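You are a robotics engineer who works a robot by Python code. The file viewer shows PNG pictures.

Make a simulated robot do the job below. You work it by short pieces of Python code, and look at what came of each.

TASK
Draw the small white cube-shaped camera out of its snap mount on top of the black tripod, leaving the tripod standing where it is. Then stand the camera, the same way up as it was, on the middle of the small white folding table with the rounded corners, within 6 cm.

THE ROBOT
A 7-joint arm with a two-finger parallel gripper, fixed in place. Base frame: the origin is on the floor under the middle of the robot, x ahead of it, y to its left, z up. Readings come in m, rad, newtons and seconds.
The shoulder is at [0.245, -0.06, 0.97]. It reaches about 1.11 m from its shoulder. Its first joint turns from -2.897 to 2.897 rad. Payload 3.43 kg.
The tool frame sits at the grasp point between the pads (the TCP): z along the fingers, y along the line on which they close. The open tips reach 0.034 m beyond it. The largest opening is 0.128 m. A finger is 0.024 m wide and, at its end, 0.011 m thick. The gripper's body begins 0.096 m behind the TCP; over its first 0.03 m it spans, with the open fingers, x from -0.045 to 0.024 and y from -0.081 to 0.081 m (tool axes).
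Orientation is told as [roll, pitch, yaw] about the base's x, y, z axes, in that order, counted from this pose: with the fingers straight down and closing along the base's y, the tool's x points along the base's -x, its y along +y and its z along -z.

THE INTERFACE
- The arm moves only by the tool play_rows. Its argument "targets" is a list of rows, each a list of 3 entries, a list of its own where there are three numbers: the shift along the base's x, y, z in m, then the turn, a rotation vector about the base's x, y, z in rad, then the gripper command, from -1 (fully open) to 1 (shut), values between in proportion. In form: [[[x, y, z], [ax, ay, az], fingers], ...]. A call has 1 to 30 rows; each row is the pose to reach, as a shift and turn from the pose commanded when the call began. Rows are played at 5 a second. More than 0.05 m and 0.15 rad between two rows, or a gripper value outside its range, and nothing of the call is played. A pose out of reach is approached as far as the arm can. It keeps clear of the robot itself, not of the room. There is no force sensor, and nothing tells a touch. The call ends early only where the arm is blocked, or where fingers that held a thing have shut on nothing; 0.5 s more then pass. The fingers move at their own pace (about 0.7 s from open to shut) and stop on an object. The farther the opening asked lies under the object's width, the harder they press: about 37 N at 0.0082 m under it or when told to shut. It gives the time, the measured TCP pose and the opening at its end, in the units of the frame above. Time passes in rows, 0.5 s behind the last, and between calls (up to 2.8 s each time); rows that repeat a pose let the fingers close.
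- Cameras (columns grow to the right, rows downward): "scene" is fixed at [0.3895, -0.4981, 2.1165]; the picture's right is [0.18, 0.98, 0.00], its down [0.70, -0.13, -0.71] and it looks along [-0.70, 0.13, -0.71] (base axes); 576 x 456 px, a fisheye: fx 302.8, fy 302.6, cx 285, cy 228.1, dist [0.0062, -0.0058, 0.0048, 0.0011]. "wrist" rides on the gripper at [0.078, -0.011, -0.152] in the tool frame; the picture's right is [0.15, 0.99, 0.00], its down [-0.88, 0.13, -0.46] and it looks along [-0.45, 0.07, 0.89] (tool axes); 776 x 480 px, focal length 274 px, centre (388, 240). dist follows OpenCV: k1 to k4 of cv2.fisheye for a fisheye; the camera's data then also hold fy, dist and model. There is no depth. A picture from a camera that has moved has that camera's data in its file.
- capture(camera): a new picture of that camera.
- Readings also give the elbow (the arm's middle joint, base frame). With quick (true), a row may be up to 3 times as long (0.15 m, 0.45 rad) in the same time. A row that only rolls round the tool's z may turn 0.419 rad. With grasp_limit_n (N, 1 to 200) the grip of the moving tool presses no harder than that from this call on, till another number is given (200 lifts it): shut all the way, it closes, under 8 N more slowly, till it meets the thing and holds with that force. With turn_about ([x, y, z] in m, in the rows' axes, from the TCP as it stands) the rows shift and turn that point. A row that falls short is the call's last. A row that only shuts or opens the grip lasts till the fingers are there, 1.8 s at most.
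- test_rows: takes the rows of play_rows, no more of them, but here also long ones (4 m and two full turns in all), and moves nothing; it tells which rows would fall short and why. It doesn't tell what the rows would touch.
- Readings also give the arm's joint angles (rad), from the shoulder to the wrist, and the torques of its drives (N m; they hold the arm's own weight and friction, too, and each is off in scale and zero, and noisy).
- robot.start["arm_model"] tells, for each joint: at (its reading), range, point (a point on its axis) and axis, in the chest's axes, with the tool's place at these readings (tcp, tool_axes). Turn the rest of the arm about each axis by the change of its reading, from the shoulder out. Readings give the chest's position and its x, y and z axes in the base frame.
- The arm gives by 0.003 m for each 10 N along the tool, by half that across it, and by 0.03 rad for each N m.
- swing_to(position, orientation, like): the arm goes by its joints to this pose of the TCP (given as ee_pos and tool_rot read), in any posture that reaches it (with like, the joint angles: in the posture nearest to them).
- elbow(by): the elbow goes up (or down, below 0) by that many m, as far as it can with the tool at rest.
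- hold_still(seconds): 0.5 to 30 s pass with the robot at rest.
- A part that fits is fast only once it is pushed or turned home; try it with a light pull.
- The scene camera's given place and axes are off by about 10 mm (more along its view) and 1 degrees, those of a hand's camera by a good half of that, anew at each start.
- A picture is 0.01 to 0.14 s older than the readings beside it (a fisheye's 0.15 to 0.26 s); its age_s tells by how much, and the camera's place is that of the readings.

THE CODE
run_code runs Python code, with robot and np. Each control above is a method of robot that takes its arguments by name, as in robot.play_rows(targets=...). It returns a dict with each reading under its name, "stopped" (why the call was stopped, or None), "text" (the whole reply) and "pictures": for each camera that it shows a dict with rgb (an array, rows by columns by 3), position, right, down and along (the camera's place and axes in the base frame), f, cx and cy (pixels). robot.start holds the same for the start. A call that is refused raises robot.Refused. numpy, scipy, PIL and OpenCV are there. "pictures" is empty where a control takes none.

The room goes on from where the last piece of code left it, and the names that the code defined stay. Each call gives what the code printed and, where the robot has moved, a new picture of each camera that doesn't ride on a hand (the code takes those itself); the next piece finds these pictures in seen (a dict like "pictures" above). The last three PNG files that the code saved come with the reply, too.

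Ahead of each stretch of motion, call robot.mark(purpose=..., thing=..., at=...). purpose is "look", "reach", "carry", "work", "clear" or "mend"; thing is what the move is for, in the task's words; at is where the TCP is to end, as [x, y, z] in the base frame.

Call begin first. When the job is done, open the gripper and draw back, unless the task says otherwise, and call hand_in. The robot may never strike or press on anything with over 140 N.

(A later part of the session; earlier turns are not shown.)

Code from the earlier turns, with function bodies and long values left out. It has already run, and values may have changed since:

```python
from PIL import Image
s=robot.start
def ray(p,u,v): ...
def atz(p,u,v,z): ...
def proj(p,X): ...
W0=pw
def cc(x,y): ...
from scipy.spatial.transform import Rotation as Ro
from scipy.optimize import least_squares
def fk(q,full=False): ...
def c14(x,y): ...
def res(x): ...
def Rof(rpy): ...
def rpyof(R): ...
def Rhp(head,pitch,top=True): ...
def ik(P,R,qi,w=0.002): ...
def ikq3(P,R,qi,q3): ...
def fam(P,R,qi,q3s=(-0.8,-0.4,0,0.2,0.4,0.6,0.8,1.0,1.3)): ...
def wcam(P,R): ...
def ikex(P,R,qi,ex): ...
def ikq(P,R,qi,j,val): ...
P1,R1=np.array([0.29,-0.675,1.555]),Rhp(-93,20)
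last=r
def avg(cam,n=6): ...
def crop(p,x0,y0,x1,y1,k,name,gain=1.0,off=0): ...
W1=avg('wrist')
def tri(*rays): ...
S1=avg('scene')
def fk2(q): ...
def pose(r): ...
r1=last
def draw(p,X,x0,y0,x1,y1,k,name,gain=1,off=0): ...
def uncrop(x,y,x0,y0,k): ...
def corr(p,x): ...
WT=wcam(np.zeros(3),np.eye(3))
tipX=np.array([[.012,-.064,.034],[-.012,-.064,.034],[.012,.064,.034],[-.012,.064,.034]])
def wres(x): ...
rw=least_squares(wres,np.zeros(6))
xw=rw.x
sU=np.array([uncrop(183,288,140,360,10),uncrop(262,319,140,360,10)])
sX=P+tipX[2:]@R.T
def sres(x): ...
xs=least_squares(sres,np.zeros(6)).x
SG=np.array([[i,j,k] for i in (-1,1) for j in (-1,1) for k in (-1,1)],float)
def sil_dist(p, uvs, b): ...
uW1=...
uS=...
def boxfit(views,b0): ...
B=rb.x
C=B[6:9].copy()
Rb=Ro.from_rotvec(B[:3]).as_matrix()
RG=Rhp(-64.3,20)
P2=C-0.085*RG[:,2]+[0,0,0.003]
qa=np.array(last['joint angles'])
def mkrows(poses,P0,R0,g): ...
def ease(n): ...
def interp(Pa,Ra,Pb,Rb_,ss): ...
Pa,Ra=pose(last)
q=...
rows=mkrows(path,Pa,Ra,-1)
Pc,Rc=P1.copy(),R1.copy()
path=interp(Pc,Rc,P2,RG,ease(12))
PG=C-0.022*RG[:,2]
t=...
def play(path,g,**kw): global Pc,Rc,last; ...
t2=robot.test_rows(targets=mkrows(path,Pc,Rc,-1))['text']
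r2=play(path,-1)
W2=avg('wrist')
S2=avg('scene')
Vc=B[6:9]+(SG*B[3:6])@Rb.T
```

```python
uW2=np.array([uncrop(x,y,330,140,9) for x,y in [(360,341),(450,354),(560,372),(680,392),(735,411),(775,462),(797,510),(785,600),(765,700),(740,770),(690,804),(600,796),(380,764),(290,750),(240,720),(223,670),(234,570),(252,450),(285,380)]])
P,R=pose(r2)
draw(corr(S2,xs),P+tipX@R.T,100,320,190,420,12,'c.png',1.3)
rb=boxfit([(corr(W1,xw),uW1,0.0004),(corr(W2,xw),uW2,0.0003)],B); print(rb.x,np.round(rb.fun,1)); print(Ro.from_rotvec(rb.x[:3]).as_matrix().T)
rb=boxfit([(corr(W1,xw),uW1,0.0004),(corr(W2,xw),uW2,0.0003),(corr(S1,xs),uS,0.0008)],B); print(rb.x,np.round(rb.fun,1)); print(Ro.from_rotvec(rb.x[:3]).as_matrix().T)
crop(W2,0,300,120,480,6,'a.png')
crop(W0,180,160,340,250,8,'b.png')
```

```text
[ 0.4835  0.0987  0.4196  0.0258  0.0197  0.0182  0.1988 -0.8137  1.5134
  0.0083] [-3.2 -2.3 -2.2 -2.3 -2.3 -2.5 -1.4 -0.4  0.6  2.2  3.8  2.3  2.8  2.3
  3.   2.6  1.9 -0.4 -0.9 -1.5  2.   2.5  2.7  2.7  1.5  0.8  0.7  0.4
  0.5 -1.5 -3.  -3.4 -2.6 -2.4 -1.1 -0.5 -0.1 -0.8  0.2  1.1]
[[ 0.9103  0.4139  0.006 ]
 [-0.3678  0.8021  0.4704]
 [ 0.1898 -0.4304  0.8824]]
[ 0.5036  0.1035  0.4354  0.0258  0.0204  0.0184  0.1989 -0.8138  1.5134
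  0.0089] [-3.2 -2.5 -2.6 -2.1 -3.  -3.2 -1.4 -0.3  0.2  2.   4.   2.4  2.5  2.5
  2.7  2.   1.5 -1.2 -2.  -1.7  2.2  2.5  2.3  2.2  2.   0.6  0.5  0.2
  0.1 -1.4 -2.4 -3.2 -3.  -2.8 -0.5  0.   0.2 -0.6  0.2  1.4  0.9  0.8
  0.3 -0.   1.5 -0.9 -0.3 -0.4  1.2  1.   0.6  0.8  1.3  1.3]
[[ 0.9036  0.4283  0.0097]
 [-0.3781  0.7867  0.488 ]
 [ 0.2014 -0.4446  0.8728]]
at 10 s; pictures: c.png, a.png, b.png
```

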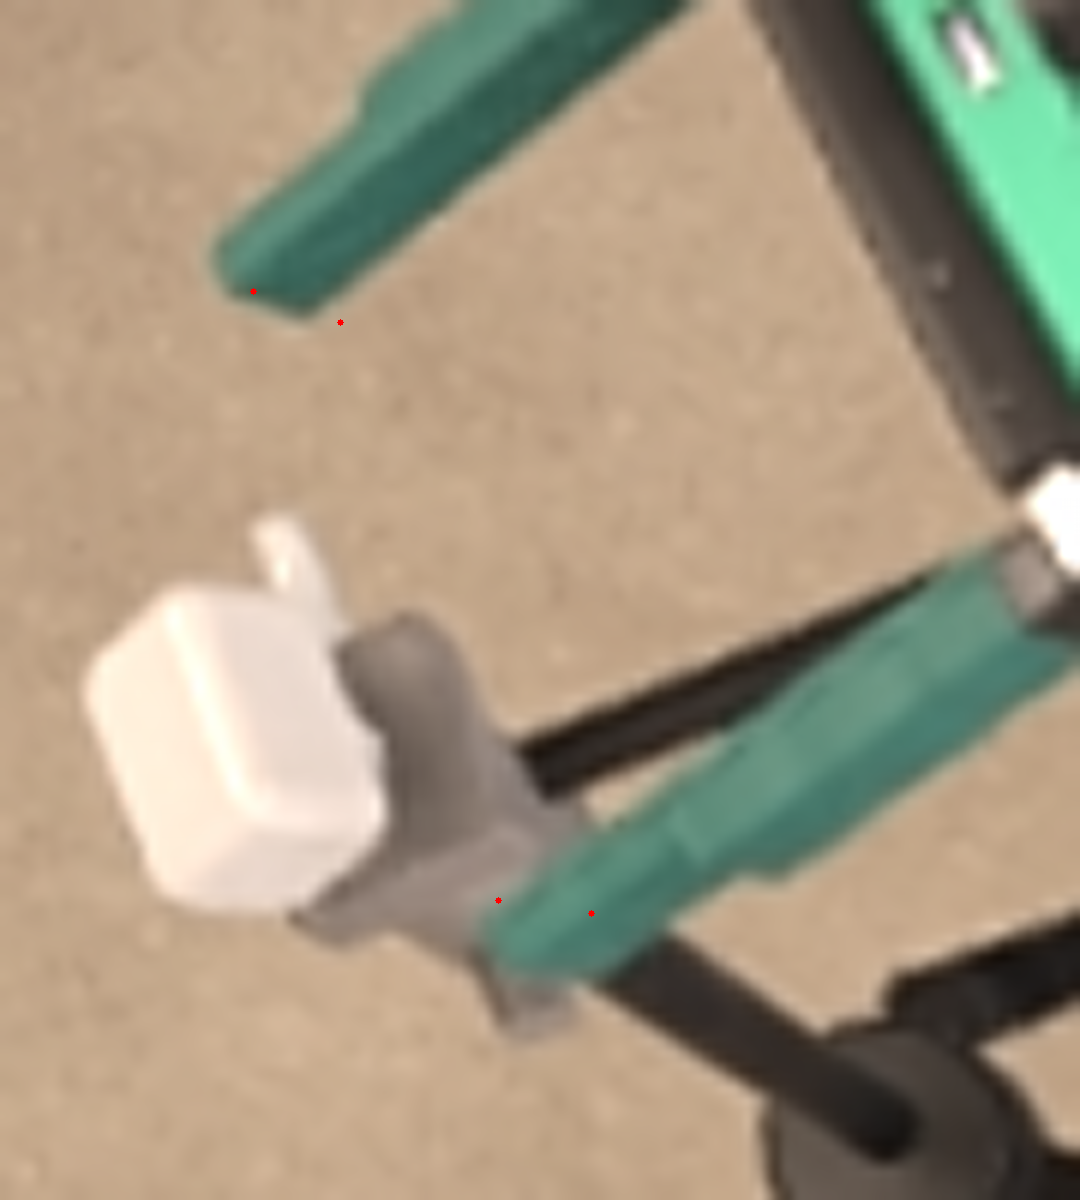

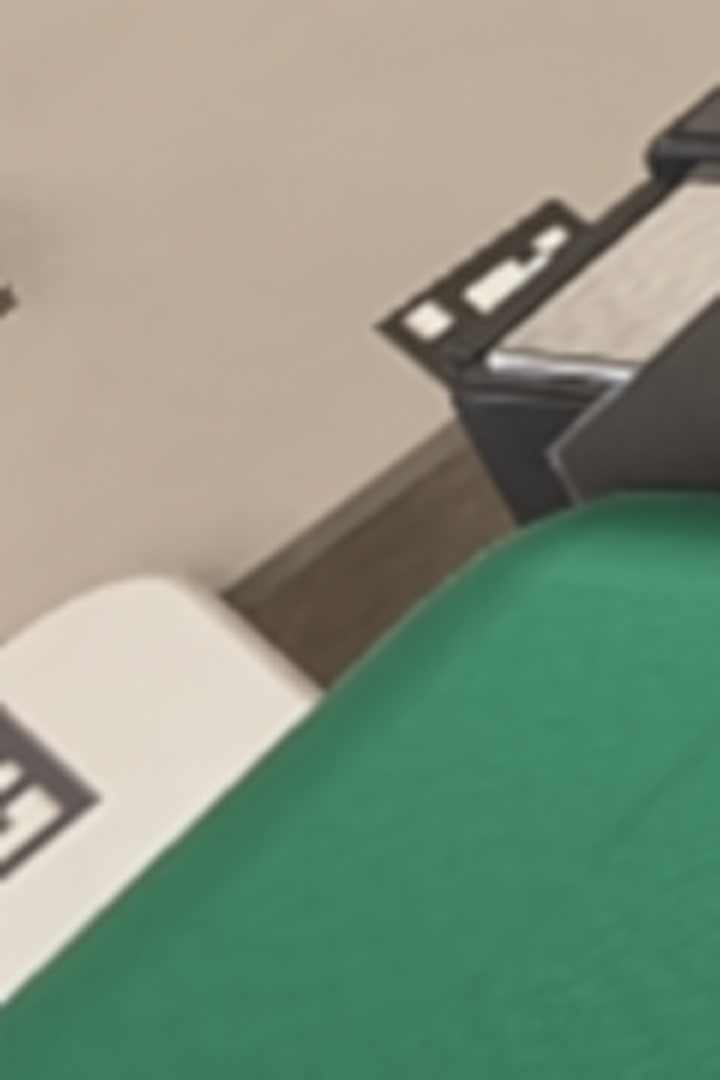

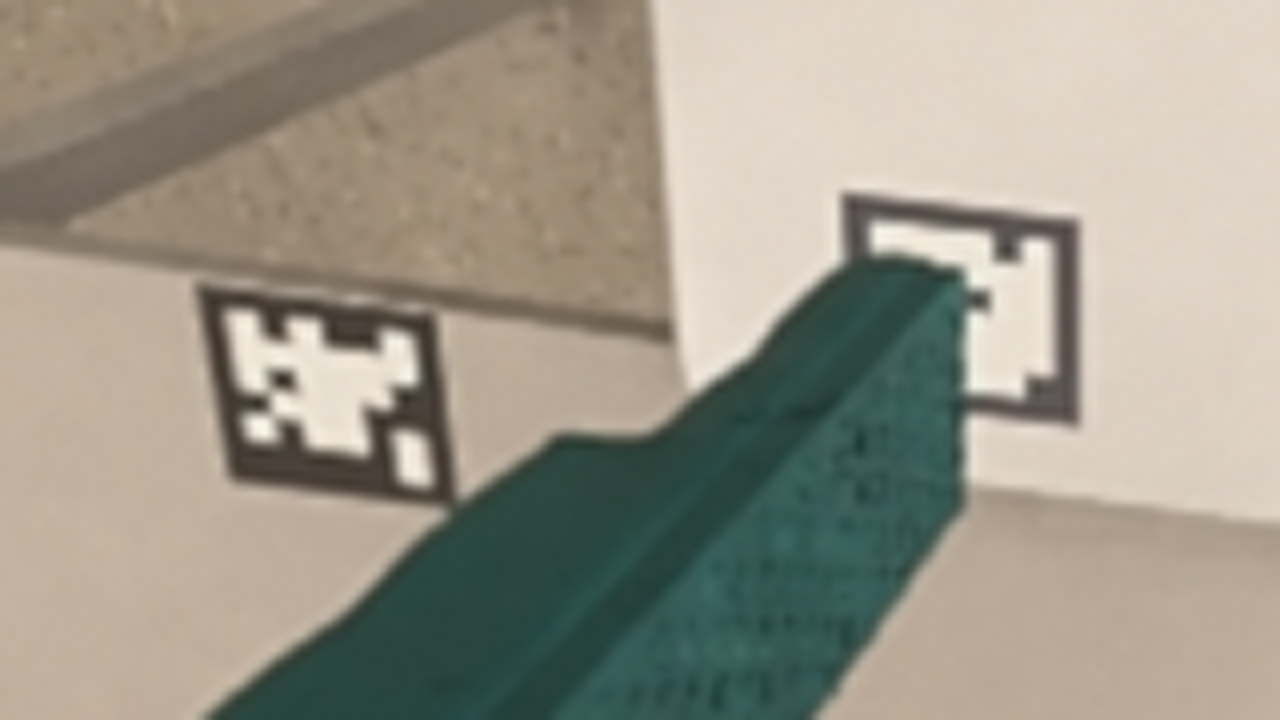

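```python
tracks=[[(W0,uncrop(842,192,180,160,8)),(W2,uncrop(103,797,0,300,6))],
        [(W0,uncrop(458,507,180,160,8)),(W2,uncrop(372,325,0,300,6))],
        [(W0,uncrop(231,478,180,160,8)),(W2,uncrop(556,197,0,300,6))],
        [(W0,uncrop(93,532,60,0,3)),(W2,uncrop(163,411,0,0,2))],
        [(W1,uncrop(1061,201,0,0,2)),(W2,uncrop(1379,349,0,0,2))],
        [(W1,uncrop(1003,397,0,0,2)),(W2,uncrop(1223,561,0,0,2))]]
P,R=pose(r2); sX2=np.r_[sX,P+tipX[2:]@R.T]; sU2=np.r_[sU,[uncrop(226,290,100,320,12),uncrop(308,320,100,320,12)]]
def trackres(x,tracks):
    out=[];Xs=[]
    for tr in tracks:
        cs=[corr(p,x) for p,u in tr]; X,_=tri(*[ray(c,*u) for c,(p,u) in zip(cs,tr)]); Xs.append(X)
        out+= [proj(c,X)[0]-u for c,(p,u) in zip(cs,tr)]
    return np.concatenate(out),np.array(Xs)
def allres(z):
    b,x,y=z[:10],z[10:16],z[16:22]
    return np.r_[sil_dist(corr(W1,x),uW1,b)/0.0007,sil_dist(corr(W2,x),uW2,b)/0.0004,sil_dist(corr(S1,y),uS,b)/0.001,
      wres(x),(proj(corr(S1,y),sX2)-sU2).ravel()/0.5,y[:3]/0.01,y[3:]/0.015,trackres(x,tracks)[0]/0.6]
ra=least_squares(allres,np.r_[B,xw,xs],x_scale=[1,1,1]+[.03]*7+[.1]*12)
B,xw,xs=ra.x[:10],ra.x[10:16],ra.x[16:]
Rb=Ro.from_rotvec(B[:3]).as_matrix()
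print(B,xw,xs,np.round(ra.fun,1),Rb.T,sep='\n'); print(trackres(xw,tracks)[1])
print('cube in tool',R.T@(B[6:9]-P), R.T@Rb)
```

```text
[ 0.5289  0.2534  0.3635  0.0244  0.022   0.018   0.1966 -0.8116  1.5151
  0.0082]
[-0.016  -0.0068  0.0064 -0.0298  0.0785 -0.0885]
[ 0.0001  0.0095  0.01   -0.0184  0.0166  0.0222]
[  4.6   4.6   4.2   4.9   4.8   4.3   2.9   0.   -0.9  -1.   -2.7  -5.4
  -5.5  -5.   -4.   -3.2  -0.6  -1.3  -0.1   3.5  -2.2  -2.7  -3.1  -3.5
  -3.6  -3.7   0.2   1.1   0.5   1.1   2.4   2.2   2.3   2.4   3.1   1.8
   1.    0.1  -1.8  -0.8   0.3   0.6   0.9  -0.5  -0.5  -0.7   1.    1.6
   1.   -0.4  -0.   -0.8  -1.2   4.3 -23.5  -3.8 -19.4   1.8  10.6  -4.6
  10.1  -2.4   2.4   1.9   6.8  -4.   -1.7   1.6  -3.7   9.8 -11.1  -0.2
   0.2   0.4  -0.4   0.5   0.8   1.8   0.6   0.    1.    1.   -1.2   1.1
   1.5  15.5 -22.2 -10.6 -29.   15.  -28.9 -21.3 -27.   16.  -31.3 -21.8
 -26.7 -91.2  45.9   8.7  57.8  12.6  -9.7 -23.4   7.9  11.7  -9.7 -20.6
   6.3]
[[ 0.9057  0.3997 -0.1414]
 [-0.2709  0.8021  0.5322]
 [ 0.3262 -0.4437  0.8347]]
[[ 0.9405 -0.3469  0.4663]
 [ 1.128  -0.5125  0.4314]
 [ 1.1287 -0.6053  0.4397]
 [ 1.0168 -0.7531  0.8488]
 [-0.4991 -1.9656  1.3296]
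 [-0.5669 -1.7719  0.8886]]
cube in tool [ 0.0007 -0.0015  0.0811] [[-0.1227  0.2099  0.97  ]
 [-0.9897 -0.099  -0.1037]
 [ 0.0742 -0.9727  0.2199]]
at 10 s; pictures: none, as the robot has not moved
```

```python
xw=rw.x.copy()
e,X=trackres(xw,tracks); print(e.reshape(-1,4)); print(X)
for tr in tracks[:4]:
    print([atz(corr(p,xw),*u,0.7) for p,u in tr])
print([atz(corr(p,xw),*u,0.07) for p,u in tracks[5]])
print({k:v for k,v in W2.items() if k!='rgb'})
print(wcam(*pose(r2)))
```

```text
[[  -1.4196    1.7028    0.2108    2.3874]
 [  -1.4292    1.9248    0.7941    2.0428]
 [  -1.3649    1.7995    0.7643    1.7645]
 [-115.0943   49.6447    6.1156   59.8447]
 [  -0.0862    0.188     0.1393   -0.2239]
 [  -0.0437    0.0636    0.0151   -0.0772]]
[[ 0.8663 -0.3448  0.7269]
 [ 1.0114 -0.4897  0.6993]
 [ 1.0135 -0.5683  0.6963]
 [ 0.8891 -0.6807  1.0372]
 [-0.809  -2.6047  1.0383]
 [-1.0786 -2.7126  0.0807]]
[array([ 0.8706, -0.3503,  0.7   ]), array([ 0.8936, -0.3386,  0.7   ])]
[array([ 1.0044, -0.4847,  0.7   ]), array([ 1.0189, -0.4918,  0.7   ])]
[array([ 1.0053, -0.5613,  0.7   ]), array([ 1.0178, -0.5706,  0.7   ])]
[array([ 0.93  , -0.8439,  0.7   ]), array([ 1.6364, -0.8604,  0.7   ])]
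[array([-1.0881, -2.7278,  0.07  ]), array([-1.0865, -2.7256,  0.07  ])]
{'position': array([ 0.1244, -0.6349,  1.6701]), 'right': array([-0.8717, -0.4701,  0.1383]), 'down': array([-0.4318,  0.6035, -0.6704]), 'along': array([ 0.2317, -0.6441, -0.729 ]), 'f': 274.1, 'cx': 388.0, 'cy': 240.0, 'age_s': 0.038}
{'right': array([-0.8715, -0.4695,  0.1411]), 'down': array([-0.4338,  0.6041, -0.6686]), 'along': array([ 0.2286, -0.6439, -0.7302]), 'position': array([ 0.1236, -0.6323,  1.6665]), 'f': 274.1, 'cx': 388.0, 'cy': 240.0}
at 10 s; pictures: none, as the robot has not moved
```

```python
for Wk,rk in ((W0,s),(W1,r1),(W2,r2)):
    P,R=pose(rk); print(R.T@(Wk['position']-P),R.T@Wk['along'],R.T@Wk['right'])
tr0=[t for i,t in enumerate(tracks) if i!=3]
def bundle(usepose):
    mp={id(W0):wcam(*pose(s)),id(W1):wcam(*pose(r1)),id(W2):wcam(*pose(r2))} if usepose else {id(w):w for w in (W0,W1,W2)}
    trs=[[(mp[id(p)],u) for p,u in t] for t in tr0]
    def allres(z):
        b,x,y=z[:10],z[10:16],z[16:22]
        return np.r_[sil_dist(corr(mp[id(W1)],x),uW1,b)/0.0007,sil_dist(corr(mp[id(W2)],x),uW2,b)/0.0004,sil_dist(corr(S1,y),uS,b)/0.001,
          wres(x),(proj(corr(S1,y),sX2)-sU2).ravel()/0.5,y[:3]/0.01,y[3:]/0.015,trackres(x,trs)[0]/1.0]
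    ra=least_squares(allres,np.r_[rb.x,rw.x,np.zeros(6)],x_scale=[1,1,1]+[.03]*7+[.1]*12)
    b,x,y=ra.x[:10],ra.x[10:16],ra.x[16:]; Rb=Ro.from_rotvec(b[:3]).as_matrix()
    print(ra.cost,b,x,y,np.round(ra.fun,1),Rb.T,trackres(x,trs)[1],sep='\n')
    P,R=pose(r2); print('cube in tool',R.T@(b[6:9]-P)); return b,x,y
oA=bundle(True); oB=bundle(False)
```

```text
[ 0.0763 -0.0123 -0.1525] [-0.4513  0.0692  0.8897] [ 0.1492  0.9888 -0.0012]
[ 0.0787 -0.0122 -0.1525] [-0.4513  0.0675  0.8899] [ 0.1458  0.9892 -0.0012]
[ 0.0806 -0.0119 -0.1512] [-0.4497  0.0665  0.8907] [0.1467 0.9892 0.0002]
22.1828626068517
[ 0.499   0.1082  0.4241  0.0258  0.0205  0.0183  0.1976 -0.8125  1.5088
  0.0086]
[-0.     -0.0058  0.0025 -0.0148 -0.0007 -0.0037]
[-0.0098  0.0041  0.0031 -0.0128  0.0257 -0.0039]
[ 0.4  0.7  0.7  0.8  0.5  0.1 -0.2 -0.8 -0.5 -0.1  0.4 -0.7 -0.6 -0.6
 -0.1 -0.1  0.5 -0.4 -0.5  0.7 -0.3 -0.1 -0.2 -0.4 -0.6 -0.6  0.   0.4
  0.4 -0.1  0.2 -0.1  0.   0.1  1.1  0.5  0.3 -0.4 -0.4  0.2  0.2  0.3
  0.2  0.   1.3 -0.9 -0.4 -0.7  0.3 -0.1 -0.1 -0.1  0.1 -0.9 -1.  -1.1
  0.7 -0.3 -1.9  0.   0.3  0.3 -2.3 -0.4  1.7 -0.  -1.4  0.6 -1.8 -0.1
 -0.5 -0.9 -0.1 -0.9 -0.5  0.3 -0.8  1.2 -0.8 -1.   0.4  0.3 -0.9  1.7
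 -0.3 -0.2  0.2  0.1  0.3 -0.2  0.3  0.2  0.3 -0.   0.1  0.1  0.1 -0.1
  0.2  0.1 -0.2  0.   0.2  0.  -0.2]
[[ 0.9077  0.4197  0.0015]
 [-0.3676  0.7933  0.4852]
 [ 0.2024 -0.441   0.8744]]
[[ 0.8663 -0.3423  0.7219]
 [ 1.011  -0.4876  0.6945]
 [ 1.0127 -0.5662  0.6916]
 [-0.8694 -2.702   0.9947]
 [-1.1786 -2.8436 -0.0384]]
cube in tool [-0.0046 -0.002   0.0844]
35.70377008491835
[ 0.5002  0.1137  0.4375  0.0257  0.0203  0.0183  0.1989 -0.813   1.5147
  0.0087]
[-0.0017 -0.0042  0.0014 -0.0068  0.0062 -0.0149]
[-0.001  -0.0022  0.005  -0.0282  0.0192  0.0106]
[-0.7 -0.4 -0.4 -0.2 -0.7 -1.  -0.7 -0.6 -0.3  0.5  1.3  0.4  0.5  0.7
  1.   0.8  1.  -0.1 -0.5  0.1  0.5  0.8  0.7  0.6  0.7 -0.4  0.1  0.4
  0.3 -0.4 -0.5 -1.  -0.9 -0.8  0.4  0.1  0.  -0.6 -0.7 -0.3  0.1 -0.3
  0.5  0.3  1.8 -0.2  0.1 -0.3  0.5 -0.1 -0.1 -0.5 -0.6  2.1 -2.6  0.7
 -1.  -0.5  0.6 -0.6  2.4  1.4 -1.6 -1.   1.9 -0.4 -1.1  0.4 -0.9  0.8
 -1.9 -0.1 -0.4  0.  -1.2  1.3  0.2  2.3 -0.2 -0.1 -0.2  0.5 -1.9  1.3
  0.7 -0.4  0.5  0.1  0.7 -0.3  0.4  0.2  0.5 -0.2  0.3  0.1  0.3  0.1
 -0.3 -0.3  0.3 -0.  -0.4 -0.2  0.5]
[[ 0.9016  0.4325  0.    ]
 [-0.3777  0.7874  0.4871]
 [ 0.2107 -0.4392  0.8734]]
[[ 0.8711 -0.3468  0.706 ]
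 [ 1.0205 -0.4932  0.6771]
 [ 1.0228 -0.573   0.675 ]
 [-0.8068 -2.6043  1.0602]
 [-1.0706 -2.6931  0.1262]]
cube in tool [ 0.0012 -0.0029  0.0833]
at 10 s; pictures: none, as the robot has not moved
```

```python
B,xw,xs=oA; C=B[6:9].copy(); Rb=Ro.from_rotvec(B[:3]).as_matrix()
def wc(r): return corr(wcam(*pose(r)),xw)
def gcmd(w): return 1-2*w/0.128
RG=Rhp(-65.0,20); PG=C+RG@np.array([0.006,0,-0.023]); print(PG)
for h in (0,.01,.02,.025): print(h,*ik(PG+[0,0,h],RG,np.array([2.3,0.55,1.0,0.6,0,1.1,2.7])))
path=interp(Pc,Rc,PG,RG,ease(7)); gs=[gcmd(0.128-(0.128-0.076)*a) for a in ease(7)]
t=robot.test_rows(targets=mkrows(path,Pc,Rc,gs))['text']; print(t)
if 'every row' in t:
    robot.mark(purpose='reach',thing='small white cube-shaped camera',at=PG.tolist())
    r3=play(path,gs)
    W3=avg('wrist'); S3=avg('scene'); c3=wc(r3); c3['rgb']=W3['rgb']
    Vc=C+(SG*B[3:6])@Rb.T
    draw(c3,Vc,300,160,480,320,7,'w3c.png',1.3,30)
    crop(S3,90,330,190,420,11,'s3c.png',1.2)
```

```text
[ 0.1893 -0.7948  1.5224]
0 [ 2.2959  0.523   1.043   0.6256 -0.0261  1.0515  2.6963] 5.170188754954291e-06
0.01 [ 2.229   0.5388  0.9951  0.534  -0.008   1.106   2.6859] 8.837262939067121e-06
0.02 [2.1383 0.5661 0.9231 0.4057 0.0036 1.1797 2.6806] 4.5953574750332646e-05
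0.025 [2.0662 0.5948 0.8625 0.2959 0.0035 1.2404 2.6831] 0.00014450869940579438
every row is in reach
time_s: 12.1
ee_pos: [0.1872, -0.7951, 1.5223]
tool_rot: [-0.003, 1.215, 1.999]
grip_width: 0.0761
joint angles: [2.297, 0.52, 1.045, 0.628, -0.012, 1.054, 2.69]
joint torques: [1.56, -24.74, 4.01, -8.0, -0.86, -1.15, 0.05]
elbow: [0.1096, -0.2668, 1.3548]
joints allow a turn about the tool's z of: [1.047, -6.283]
chest position: [0.2573, 0.0007, 0.9659]
chest axes: [[0.9999, 0.0, -0.0136], [0.0, 1.0, 0.0001], [0.0136, -0.0001, 0.9999]]
err [-0.0021 -0.0003 -0.0001] [ 0.0065  0.0019 -0.0053]
at 12 s; pictures: scene, w3c.png, s3c.png
```

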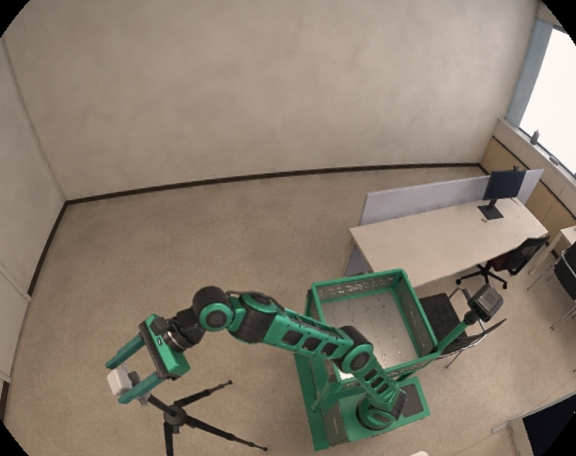

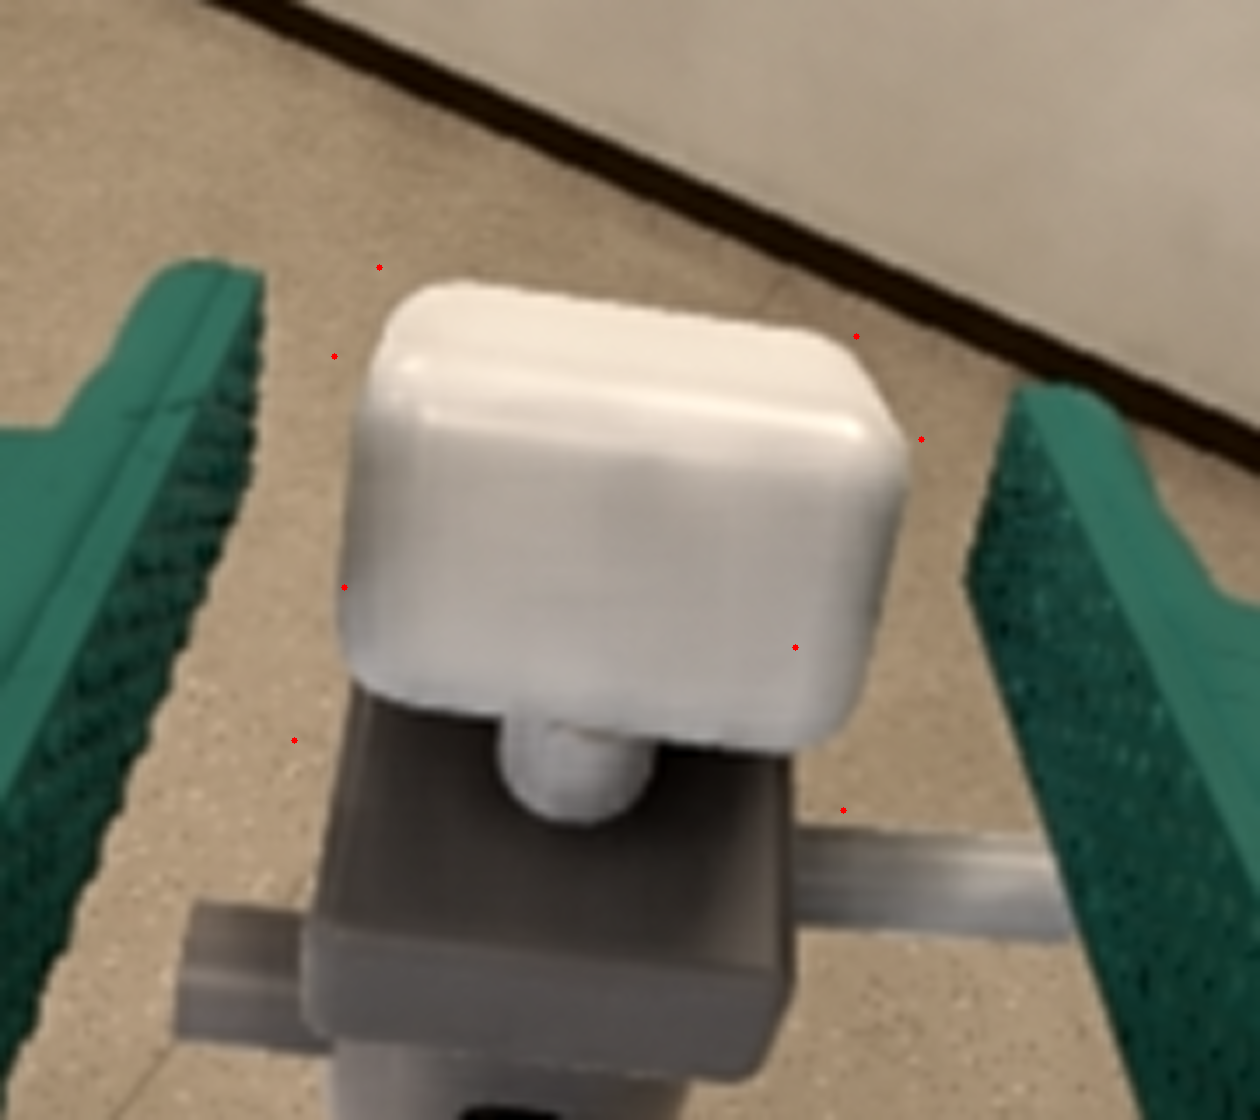

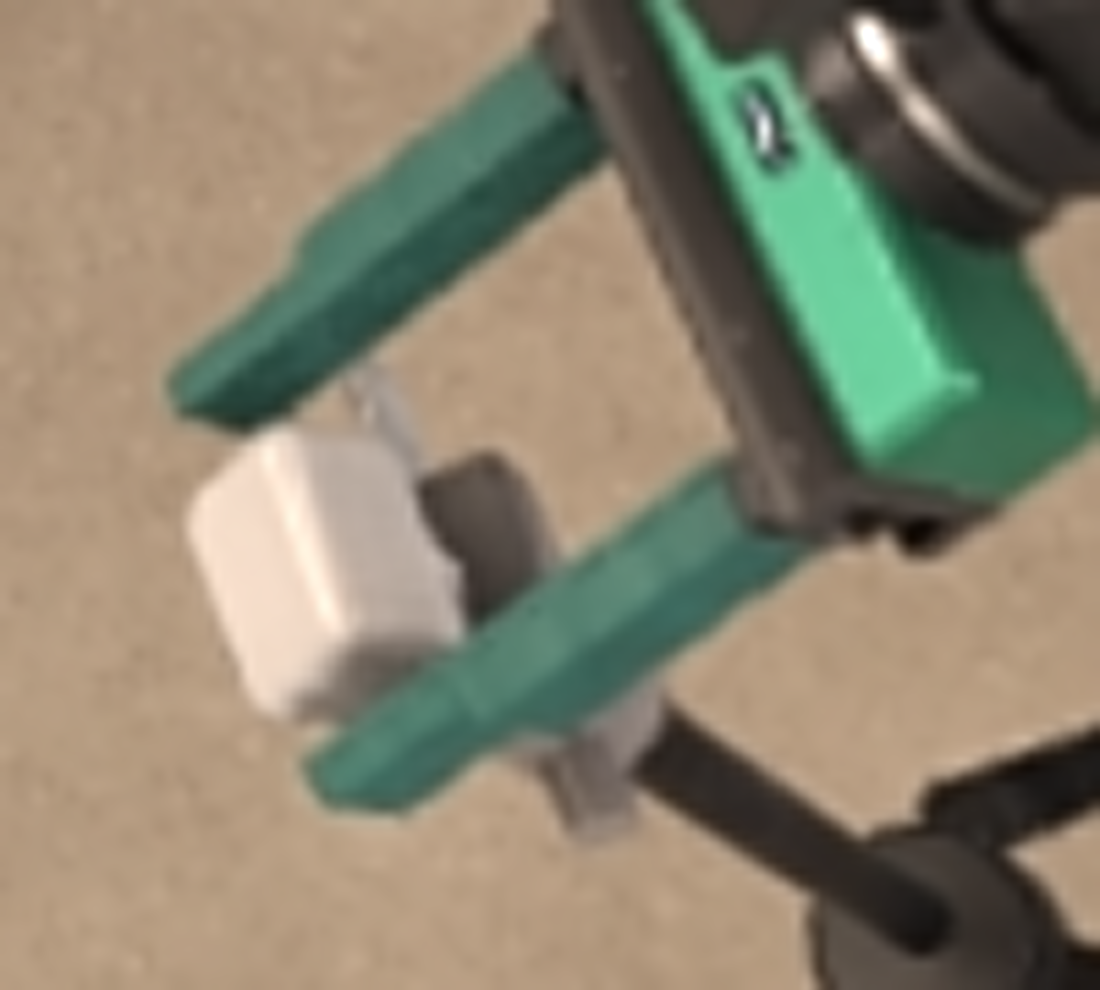

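```python
uW3=np.array([uncrop(x,y,300,160,7) for x,y in [(460,280),(560,292),(700,314),(810,330),(850,352),(885,405),(908,460),(895,540),(875,640),(850,720),(800,753),(700,745),(460,712),(400,702),(355,677),(338,630),(346,520),(360,410),(385,330),(415,294)]])
CT=corr(WT,xw)
P,R=pose(r3)
def intool(u,init):
    def f(z): return sil_dist(CT,u,np.r_[z[:3],B[3:6],z[3:6],B[9]])/0.0003
    r=least_squares(f,init,x_scale=[1,1,1,.03,.03,.03]); return r.x,r.fun
z0=np.r_[Ro.from_matrix(R.T@Rb).as_rotvec(),R.T@(C-P)]
z3,e=intool(uW3,z0); print(z0,z3,np.round(e,1),Ro.from_rotvec(z3[:3]).as_matrix().T,sep='\n')
if abs(z3[4])<0.002:
    robot.mark(purpose='reach',thing='small white cube-shaped camera',at=PG.tolist())
    r4=play([(Pc,Rc)],1,grasp_limit_n=30)
    print(r4['grip_width'])
    S4=avg('scene'); W4=avg('wrist')
    if 0.044<r4['grip_width']<0.056:
        robot.mark(purpose='work',thing='small white cube-shaped camera',at=(PG+[0,0,0.018]).tolist())
        r5=play([(PG+[0,0,0.018*a],RG) for a in ease(7)],1)
        S5=avg('scene'); W5=avg('wrist')
        Image.fromarray(np.hstack([crop(w,300,160,480,340,4,None,1.3,30) for w in (W3,W4,W5)])).save('w5c.png')
        Image.fromarray(np.vstack([crop(w,95,350,280,456,6,None,1.2) for w in (S3,S5)])).save('s5c.png')
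```

```text
[-1.0957  1.0987 -1.2755 -0.0056 -0.0021  0.0236]
[-1.0968  1.1    -1.2667 -0.0045 -0.0004  0.025 ]
[-0.4  0.  -0.3  0.   0.6  0.7 -0.1 -0.8 -0.4  0.2  0.5  0.3 -0.2 -0.5
  0.7 -0.5 -0.  -0.4  0.5  0.1]
[[ 0.0052 -1.     -0.0069]
 [ 0.147   0.0076 -0.9891]
 [ 0.9891  0.0041  0.147 ]]
time_s: 13.3
ee_pos: [0.1899, -0.7941, 1.5222]
tool_rot: [0.008, 1.219, 2.015]
grip_width: 0.0512
joint angles: [2.295, 0.52, 1.047, 0.625, -0.014, 1.058, 2.686]
joint torques: [1.79, -22.83, 2.4, -8.79, -0.39, -0.74, -0.03]
elbow: [0.1096, -0.2668, 1.3548]
joints allow a turn about the tool's z of: [1.047, -6.283]
chest position: [0.2574, 0.0007, 0.9658]
chest axes: [[0.9999, 0.0, -0.0137], [0.0, 1.0, 0.0001], [0.0137, -0.0001, 0.9999]]
err [ 0.0006  0.0007 -0.0002] [0.0013 0.0036 0.0004]
0.0512
time_s: 15.2
ee_pos: [0.1896, -0.794, 1.5407]
tool_rot: [-0.007, 1.222, 2.001]
grip_width: 0.0512
joint angles: [2.168, 0.553, 0.956, 0.45, 0.024, 1.155, 2.665]
joint torques: [1.2, -26.54, 3.43, -7.32, -0.96, -1.23, 0.03]
elbow: [0.1293, -0.293, 1.3472]
joints allow a turn about the tool's z of: [0.698, -6.109]
chest position: [0.2573, 0.0007, 0.9659]
chest axes: [[0.9999, 0.0, -0.0136], [0.0, 1.0, 0.0001], [0.0136, -0.0001, 0.9999]]
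err [0.0003 0.0008 0.0003] [ 0.0008 -0.0023  0.0004]
at 15 s; pictures: scene, s5c.png
```

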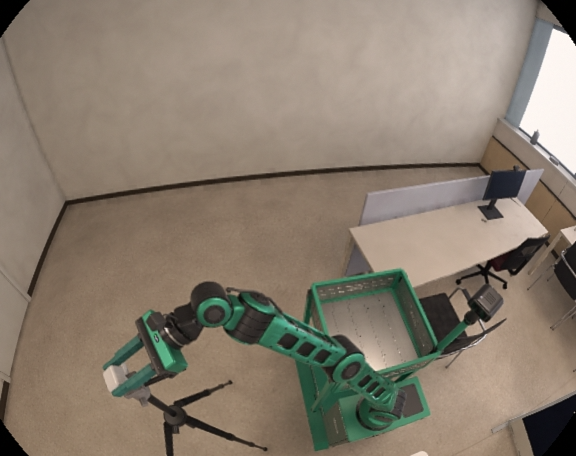

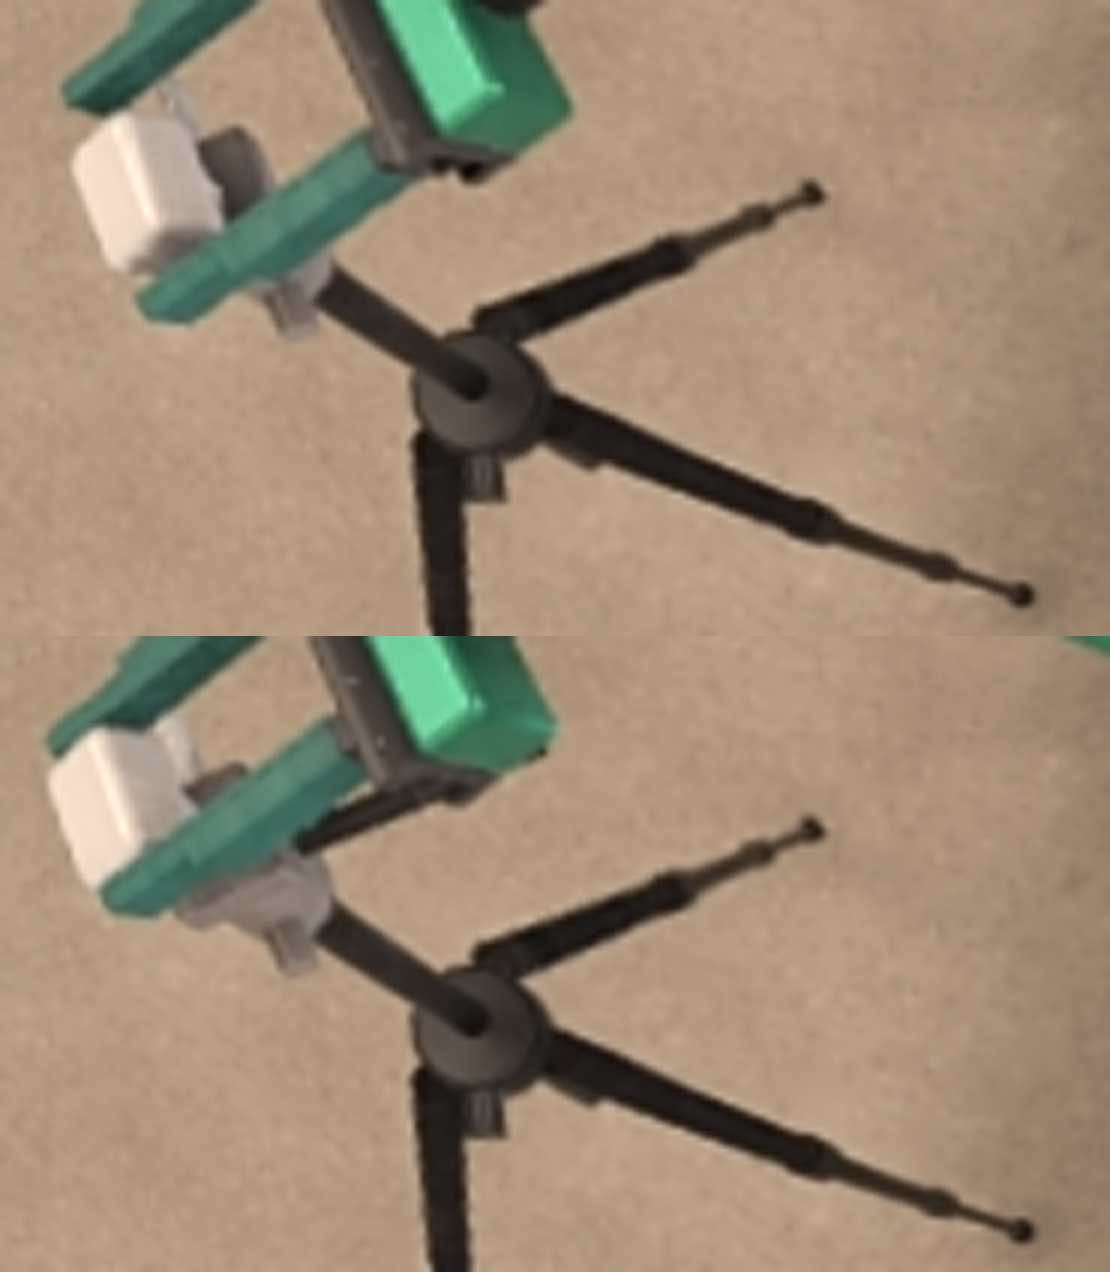

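```python
crop(W5,310,170,470,340,7,'w5d.png',1.4,30)
Image.fromarray(np.hstack([crop(w,310,170,470,340,4,None,1.3,30) for w in (W4,W5)])).save('w5e.png')
```

```text
at 15 s; pictures: w5d.png, w5e.png
```

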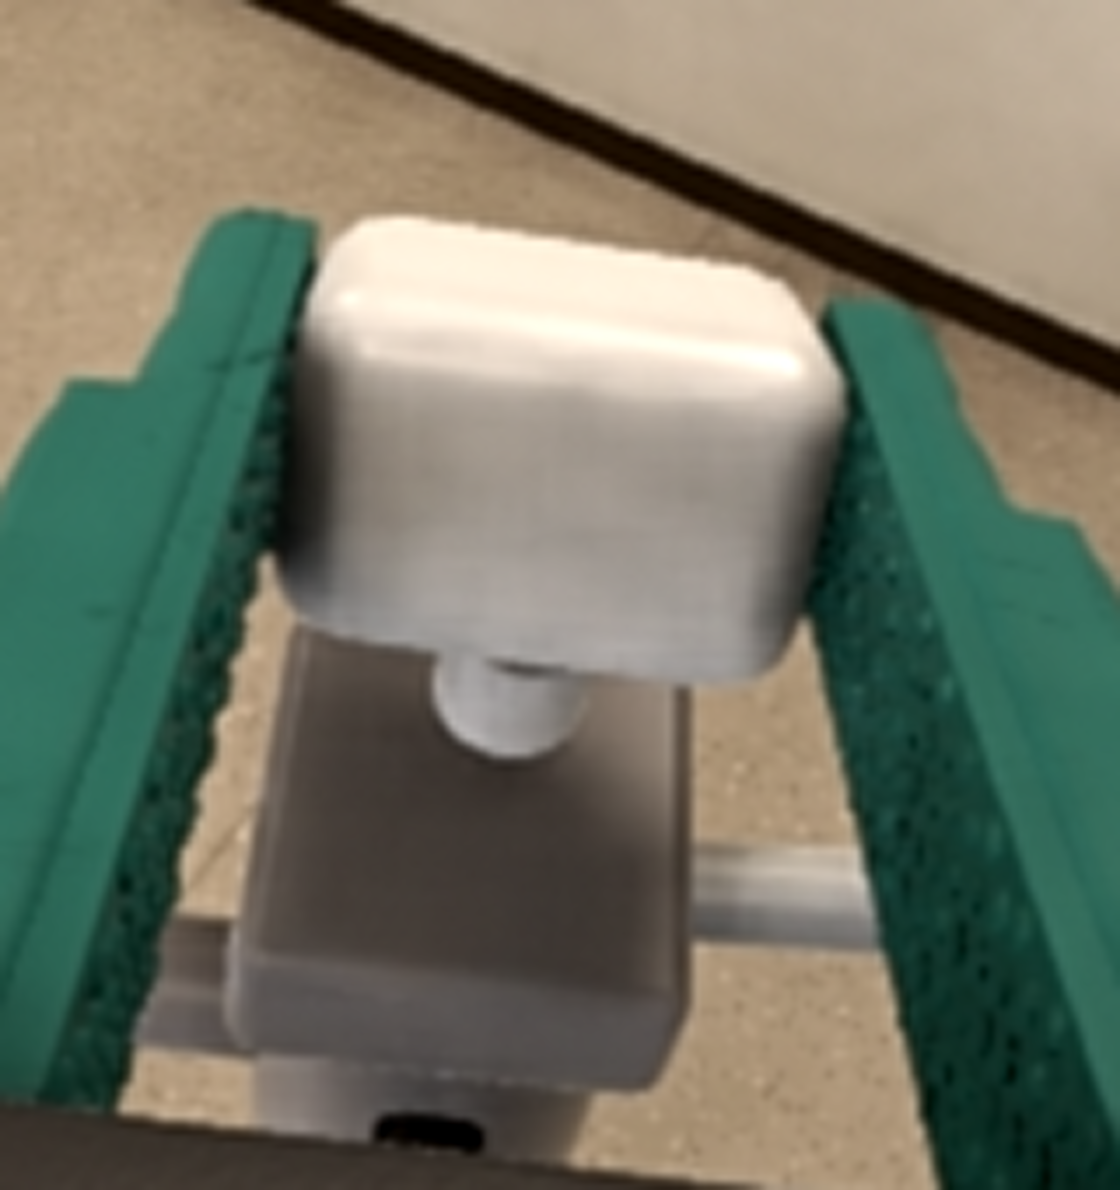

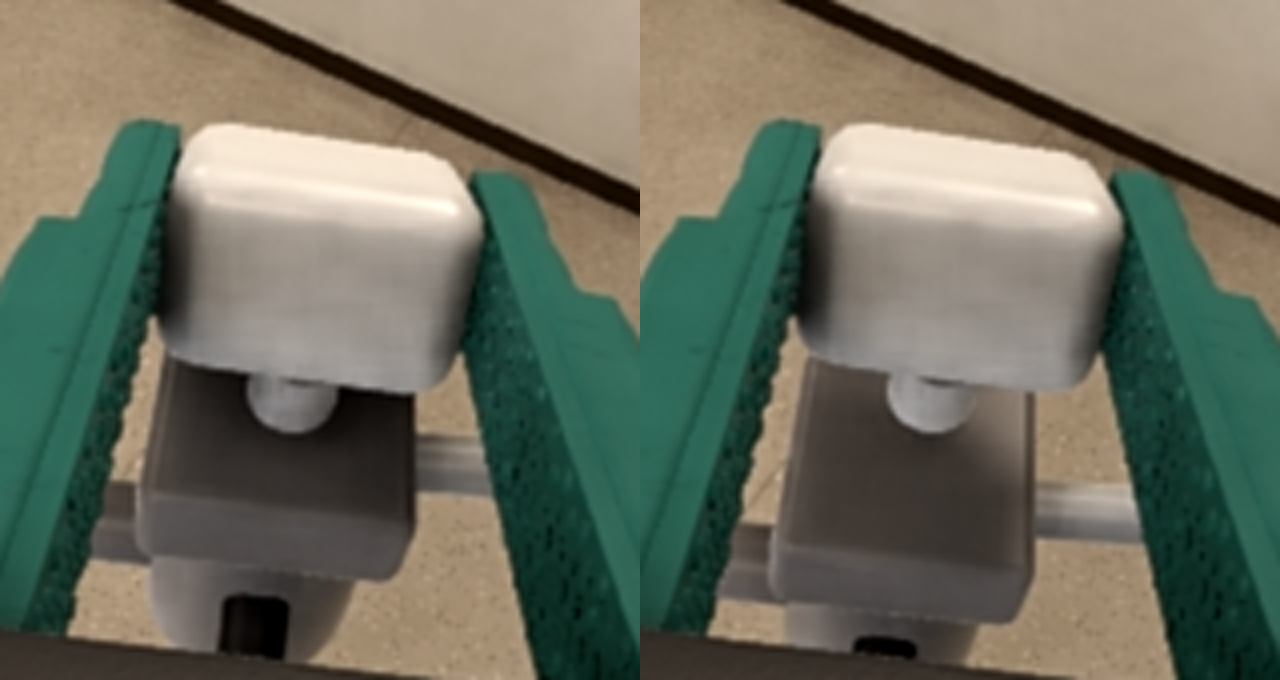

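```python
pg=[(wc(r1),[uncrop(x,y,410,155,10) for x,y in [(492,525),(505,555),(540,577),(580,584),(620,573)]]),
    (wc(r2),[uncrop(x,y,330,140,9) for x,y in [(385,830),(398,863),(425,885),(465,894),(510,884),(538,858)]]),
    (wc(r4),[uncrop(x,y,300,160,7) for x,y in [(498,760),(510,793),(540,816),(580,825),(620,815),(648,785)]])]
def pf(z): return np.concatenate([[np.linalg.norm(atz(c,*u,z[2])[:2]-z[:2])-z[3] for u in us] for c,us in pg])*1000
rp=least_squares(pf,[C[0],C[1],C[2]-0.025,0.008]); print(rp.x,np.round(rp.fun,1))
fw=np.array([np.cos(np.radians(-65)),np.sin(np.radians(-65)),0]); lf=np.cross([0,0,1],fw)
d=rp.x[:3]-C; print('foot rel cube fwd,left,up',d@fw,d@lf,d[2])
V=C+(SG*(B[3:6]-B[9]))@Rb.T; i=V[:,2].argmin(); print('lowest edge',(V[i]-C)@fw,V[i,2]-B[9]-C[2])
print('plate corner',tri(ray(wc(r1),*uncrop(510,735,410,155,10)),ray(wc(r2),*uncrop(215,992,330,140,9)),ray(wc(r4),*uncrop(322,925,300,160,7))))
# table outline in the first hand picture
c0=wc(s)
def u3(x,y): return uncrop(x,y,60,0,3)
edges={'near':[(680,27),(1000,80),(1300,133)],'left':[(575,90),(592,350),(612,590)],'right':[(1372,225),(1323,400),(1252,660)],'far':[(740,664),(950,692),(1170,720)]}
def tablecentre(z):
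    L={}
    for k,v in edges.items():
        X=np.array([atz(c0,*u3(*q),z)[:2] for q in v]); m=X.mean(0); n=np.linalg.svd(X-m)[2][1]; L[k]=(n,n@m)
    cs=np.array([np.linalg.solve([L[a][0],L[b][0]],[L[a][1],L[b][1]]) for a,b in [('near','left'),('near','right'),('far','right'),('far','left')]])
    return cs
for z in (0.70,0.722,0.74):
    cs=tablecentre(z); print(z,cs.ravel(),cs.mean(0))
```

```text
[ 0.1931 -0.8015  1.4828  0.0079] [-0.4 -0.  -0.1 -0.2  0.5 -0.1  0.4  0.9  1.   0.8  0.8  0.7 -0.1 -1.
 -1.4 -1.3 -0.4]
foot rel cube fwd,left,up -0.011844268472610324 0.000624014096495576 -0.026039239029089556
lowest edge 0.005616523524188829 -0.02282610601509849
plate corner (array([ 0.204 , -0.7712,  1.4809]), [0.0008, 0.0014, 0.0021])
0.7 [ 0.514  -0.4107  0.5056  0.1524  0.9672  0.176   0.9728 -0.4054] [ 0.7399 -0.1219]
0.722 [ 0.5178 -0.4013  0.5096  0.144   0.9566  0.1669  0.9621 -0.3961] [ 0.7365 -0.1216]
0.74 [ 0.5208 -0.3936  0.5128  0.1371  0.9479  0.1594  0.9532 -0.3885] [ 0.7337 -0.1214]
at 15 s; pictures: none, as the robot has not moved
```

```python
from scipy.interpolate import PchipInterpolator
TC=np.array([0.7365,-0.1216]); ZT=0.722
cubeT=z3[3:6].copy()
for hd in (35,45,55,65):
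    R=Rhp(hd,20); P=np.r_[TC,ZT+0.026]-R@cubeT
    print(hd,P); fam(P,R,[1.0,1.05,0.15,2.2,-1.1,0.3,1.44],(0,0.3,0.6))
```

```text
35 [ 0.7187 -0.1345  0.7608]
[ 0.9085  0.9711  0.      2.4906 -1.2638 -0.1536  1.2754] 0.0 [ 0.4903 -0.3743  1.1926]
[ 1.1433  1.0009  0.3     2.4875 -1.0021 -0.1652  1.2843] 0.0 [ 0.4236 -0.4228  1.1822]
[ 1.3689  1.0957  0.6     2.4849 -0.7143 -0.1748  1.2963] 0.0 [ 0.3518 -0.4669  1.1476]
45 [ 0.7212 -0.1374  0.7608]
[ 0.9005  0.9441  0.      2.3651 -1.2172  0.048   1.3652] 0.0 [ 0.4889 -0.3675  1.2033]
[ 1.1303  0.9723  0.3     2.3682 -0.9641  0.0589  1.3565] 0.0 [ 0.4257 -0.4148  1.1937]
[ 1.3508  1.0629  0.6     2.3707 -0.6863  0.068   1.3452] 0.0 [ 0.3579 -0.459   1.1613]
55 [ 0.7242 -0.1398  0.7608]
[ 0.8784  0.9434  0.      2.2341 -1.21    0.2353  1.4343] 0.0 [ 0.4956 -0.3619  1.2036]
[ 1.1017  0.9691  0.3     2.2431 -0.9558  0.2667  1.409 ] 0.0 [ 0.4354 -0.4088  1.1949]
[ 1.3155  1.0547  0.6     2.2505 -0.6764  0.2923  1.3764] 0.0 [ 0.3715 -0.4532  1.1647]
65 [ 0.7275 -0.1417  0.7608]
[ 0.8461  0.9613  0.      2.0981 -1.2319  0.4089  1.4978] 0.0 [ 0.508  -0.3567  1.1965]
[ 1.0614  0.9838  0.3     2.1138 -0.9694  0.4604  1.4552] 0.0 [ 0.4509 -0.4037  1.1891]
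[ 1.267   1.0635  0.6     2.1268 -0.6789  0.5019  1.3995] 0.0 [ 0.391  -0.4482  1.1611]
at 15 s; pictures: none, as the robot has not moved
```

```python
HD=45; RP=Rhp(HD,20); PP=np.r_[TC,ZT+0.026]-RP@cubeT; PH=PP+[0,0,0.065]
# quartic Bezier: leave up/back/sideways, arrive from above
ctrl=np.array([Pc,Pc+[0.13,0.10,0.05],[0.66,-0.52,1.40],PH+[0,-0.04,0.24],PH])
from math import comb
tt=np.linspace(0,1,600); curve=sum(comb(4,i)*(tt**i*(1-tt)**(4-i))[:,None]*ctrl[i] for i in range(5))
L=np.r_[0,np.cumsum(np.linalg.norm(np.diff(curve,axis=0),axis=1))]; print(L[-1])
v=np.minimum(1,np.minimum((np.arange(30)+.5)/5,(29.5-np.arange(30))/5)); sl=np.cumsum(v)/v.sum()
path=[(np.array([np.interp(a*L[-1],L,curve[:,k]) for k in range(3)]),Rhp(-65+(HD+65)*(0.75*a+0.25*a*a),20)) for a in sl]
q=np.array(last['joint angles']); Pp=Pc
for P,R in path:
    q,e=ik(P,R,q); print(P,round(np.linalg.norm(P-Pp),4),np.round(q,2),round(e,4)); Pp=P
print(robot.test_rows(targets=mkrows(path,Pc,Rc,1))['text'])
print(robot.test_rows(targets=mkrows(path[:-1]+[(PP-[0,0,0.03],RP)],Pc,Rc,1))['text'])
```

```text
1.1971200173248
[ 0.193  -0.792   1.5417] 0.0048 [2.17 0.55 0.96 0.45 0.02 1.16 2.66] 0.0
[ 0.2042 -0.7837  1.5447] 0.0144 [2.2  0.53 1.   0.5  0.01 1.14 2.67] 0.0
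[ 0.2236 -0.7698  1.5472] 0.0239 [ 2.27  0.5   1.08  0.59 -0.    1.11  2.7 ] 0.0
[ 0.2511 -0.7507  1.5464] 0.0335 [ 2.37  0.46  1.19  0.71 -0.04  1.06  2.73] 0.0
[ 0.286  -0.7262  1.5402] 0.0431 [ 2.51  0.42  1.33  0.86 -0.11  1.    2.79] 0.0
[ 0.3235 -0.6991  1.5282] 0.0479 [ 2.66  0.39  1.47  1.   -0.18  0.94  2.84] 0.0
[ 0.3595 -0.6717  1.5124] 0.0479 [ 2.8   0.37  1.61  1.14 -0.26  0.87  2.89] 0.0
[ 0.3938 -0.6442  1.4935] 0.0479 [ 2.86  0.33  1.61  1.21 -0.45  0.82  3.  ] 0.0064
[ 0.4264 -0.6163  1.4722] 0.0479 [ 2.86  0.34  1.65  1.26 -0.48  0.82  3.  ] 0.0202
[ 0.4572 -0.5881  1.4488] 0.0479 [ 2.86  0.34  1.69  1.33 -0.53  0.8   3.  ] 0.0323
[ 0.4863 -0.5597  1.4235] 0.0479 [2.86 0.63 2.24 1.6  0.28 0.65 2.54] 0.0001
[ 0.5136 -0.531   1.3967] 0.0479 [2.85 0.67 2.28 1.71 0.25 0.6  2.55] 0.0
[ 0.5392 -0.5021  1.3684] 0.0479 [2.83 0.7  2.3  1.8  0.23 0.54 2.56] 0.0
[ 0.5632 -0.4731  1.3387] 0.0479 [2.8  0.73 2.3  1.9  0.2  0.49 2.56] 0.0
[ 0.5854 -0.4439  1.3079] 0.0479 [2.77 0.75 2.3  1.99 0.17 0.44 2.56] 0.0
[ 0.6059 -0.4148  1.2759] 0.0479 [2.73 0.77 2.28 2.07 0.13 0.38 2.55] 0.0
[ 0.6248 -0.3858  1.2428] 0.0479 [2.67 0.79 2.24 2.15 0.09 0.33 2.52] 0.0
[ 0.6419 -0.357   1.2087] 0.0479 [2.61 0.8  2.2  2.22 0.06 0.27 2.49] 0.0
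[ 0.6575 -0.3285  1.1735] 0.0479 [2.54 0.82 2.13 2.29 0.02 0.21 2.44] 0.0
[ 0.6713 -0.3004  1.1372] 0.0479 [ 2.45  0.83  2.05  2.35 -0.01  0.15  2.37] 0.0
[ 0.6836 -0.273   1.0999] 0.0479 [ 2.34  0.86  1.96  2.4  -0.03  0.1   2.29] 0.0
[ 0.6941 -0.2464  1.0615] 0.0479 [ 2.23  0.9   1.86  2.45 -0.04  0.05  2.19] 0.0
[ 0.703  -0.221   1.0219] 0.0479 [ 2.11  0.96  1.75  2.48 -0.04  0.02  2.08] 0.0
[ 0.7101 -0.1971  0.981 ] 0.0479 [ 1.99  1.04  1.65  2.5  -0.04 -0.    1.95] 0.0
[ 0.7155 -0.1754  0.9387] 0.0479 [ 1.89  1.13  1.54  2.5  -0.03 -0.01  1.82] 0.0
[ 0.7189 -0.1584  0.8993] 0.0431 [ 1.82  1.21  1.45  2.48 -0.02  0.01  1.69] 0.0
[ 0.7205 -0.1474  0.8677] 0.0335 [ 1.77  1.28  1.38  2.46 -0.01  0.04  1.59] 0.0
[ 0.7211 -0.1412  0.8446] 0.0239 [1.74 1.32 1.34 2.43 0.   0.07 1.52] 0.0
[ 0.7212 -0.1382  0.8305] 0.0144 [1.72 1.35 1.31 2.42 0.   0.1  1.48] 0.0
[ 0.7212 -0.1374  0.8258] 0.0048 [1.72 1.35 1.3  2.41 0.01 0.1  1.47] 0.0
every row is in reach
every row is in reach
at 15 s; pictures: scene
```

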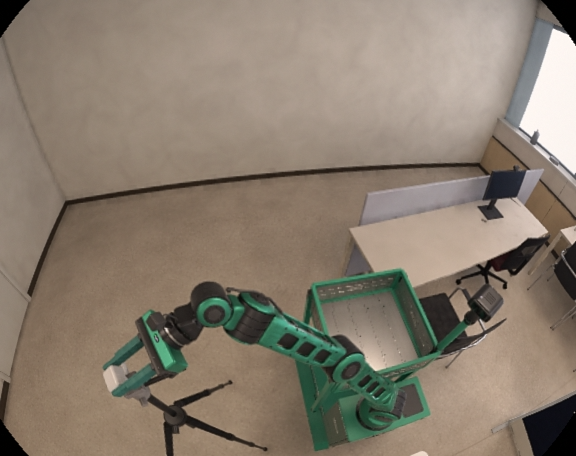

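```python
qa=np.array(last['joint angles']); qb,e=ikq3(PH,RP,np.array([1.1,0.9,0.3,2.3,-1,0.1,1.4]),0.35); print(qb,e)
for a in np.r_[0,0.02,0.04,0.06,0.08,np.linspace(0.1,1,10)]:
    P,R=fk2(qa+(qb-qa)*a); z=R[:,2]; u=(PH-Pc)/np.linalg.norm(PH-Pc)
    print(round(a,2),P,np.round(np.degrees([np.arctan2(z[1],z[0]),-np.arcsin(z[2]),np.arcsin(R[2,1])]),1),round(np.linalg.norm(np.cross(P-Pc,u)),3))
```

```text
[ 1.1654  0.8057  0.35    2.4094 -0.9749  0.0979  1.4822] 0.0
0.0 [ 0.1903 -0.7936  1.5408] [-65.1  20.   -0.1] 0.001
0.02 [ 0.2108 -0.8059  1.5233] [-63.6  21.2   1.8] 0.026
0.04 [ 0.2318 -0.817   1.5054] [-62.   22.3   3.6] 0.051
0.06 [ 0.2531 -0.8268  1.4868] [-60.4  23.5   5.3] 0.076
0.08 [ 0.2748 -0.8353  1.4678] [-58.7  24.6   6.9] 0.101
0.1 [ 0.2967 -0.8425  1.4484] [-56.9  25.7   8.3] 0.124
0.2 [ 0.4079 -0.8578  1.3456] [-47.   31.   13.9] 0.229
0.3 [ 0.5153 -0.8376  1.2381] [-35.2  35.4  16.5] 0.305
0.4 [ 0.6104 -0.783   1.1324] [-21.5  38.5  16.7] 0.347
0.5 [ 0.6863 -0.6989  1.0351] [-6.7 39.7 15.1] 0.353
0.6 [ 0.7384 -0.5929  0.9525] [ 8.1 38.7 12.6] 0.325
0.7 [ 0.765  -0.4745  0.8891] [21.3 35.5  9.8] 0.267
0.8 [ 0.7679 -0.3535  0.8472] [32.1 30.7  6.9] 0.187
0.9 [ 0.7513 -0.2389  0.8269] [39.9 25.3  3.7] 0.095
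1.0 [ 0.7212 -0.1374  0.8258] [45. 20. -0.] 0.0
at 15 s; pictures: none, as the robot has not moved
```

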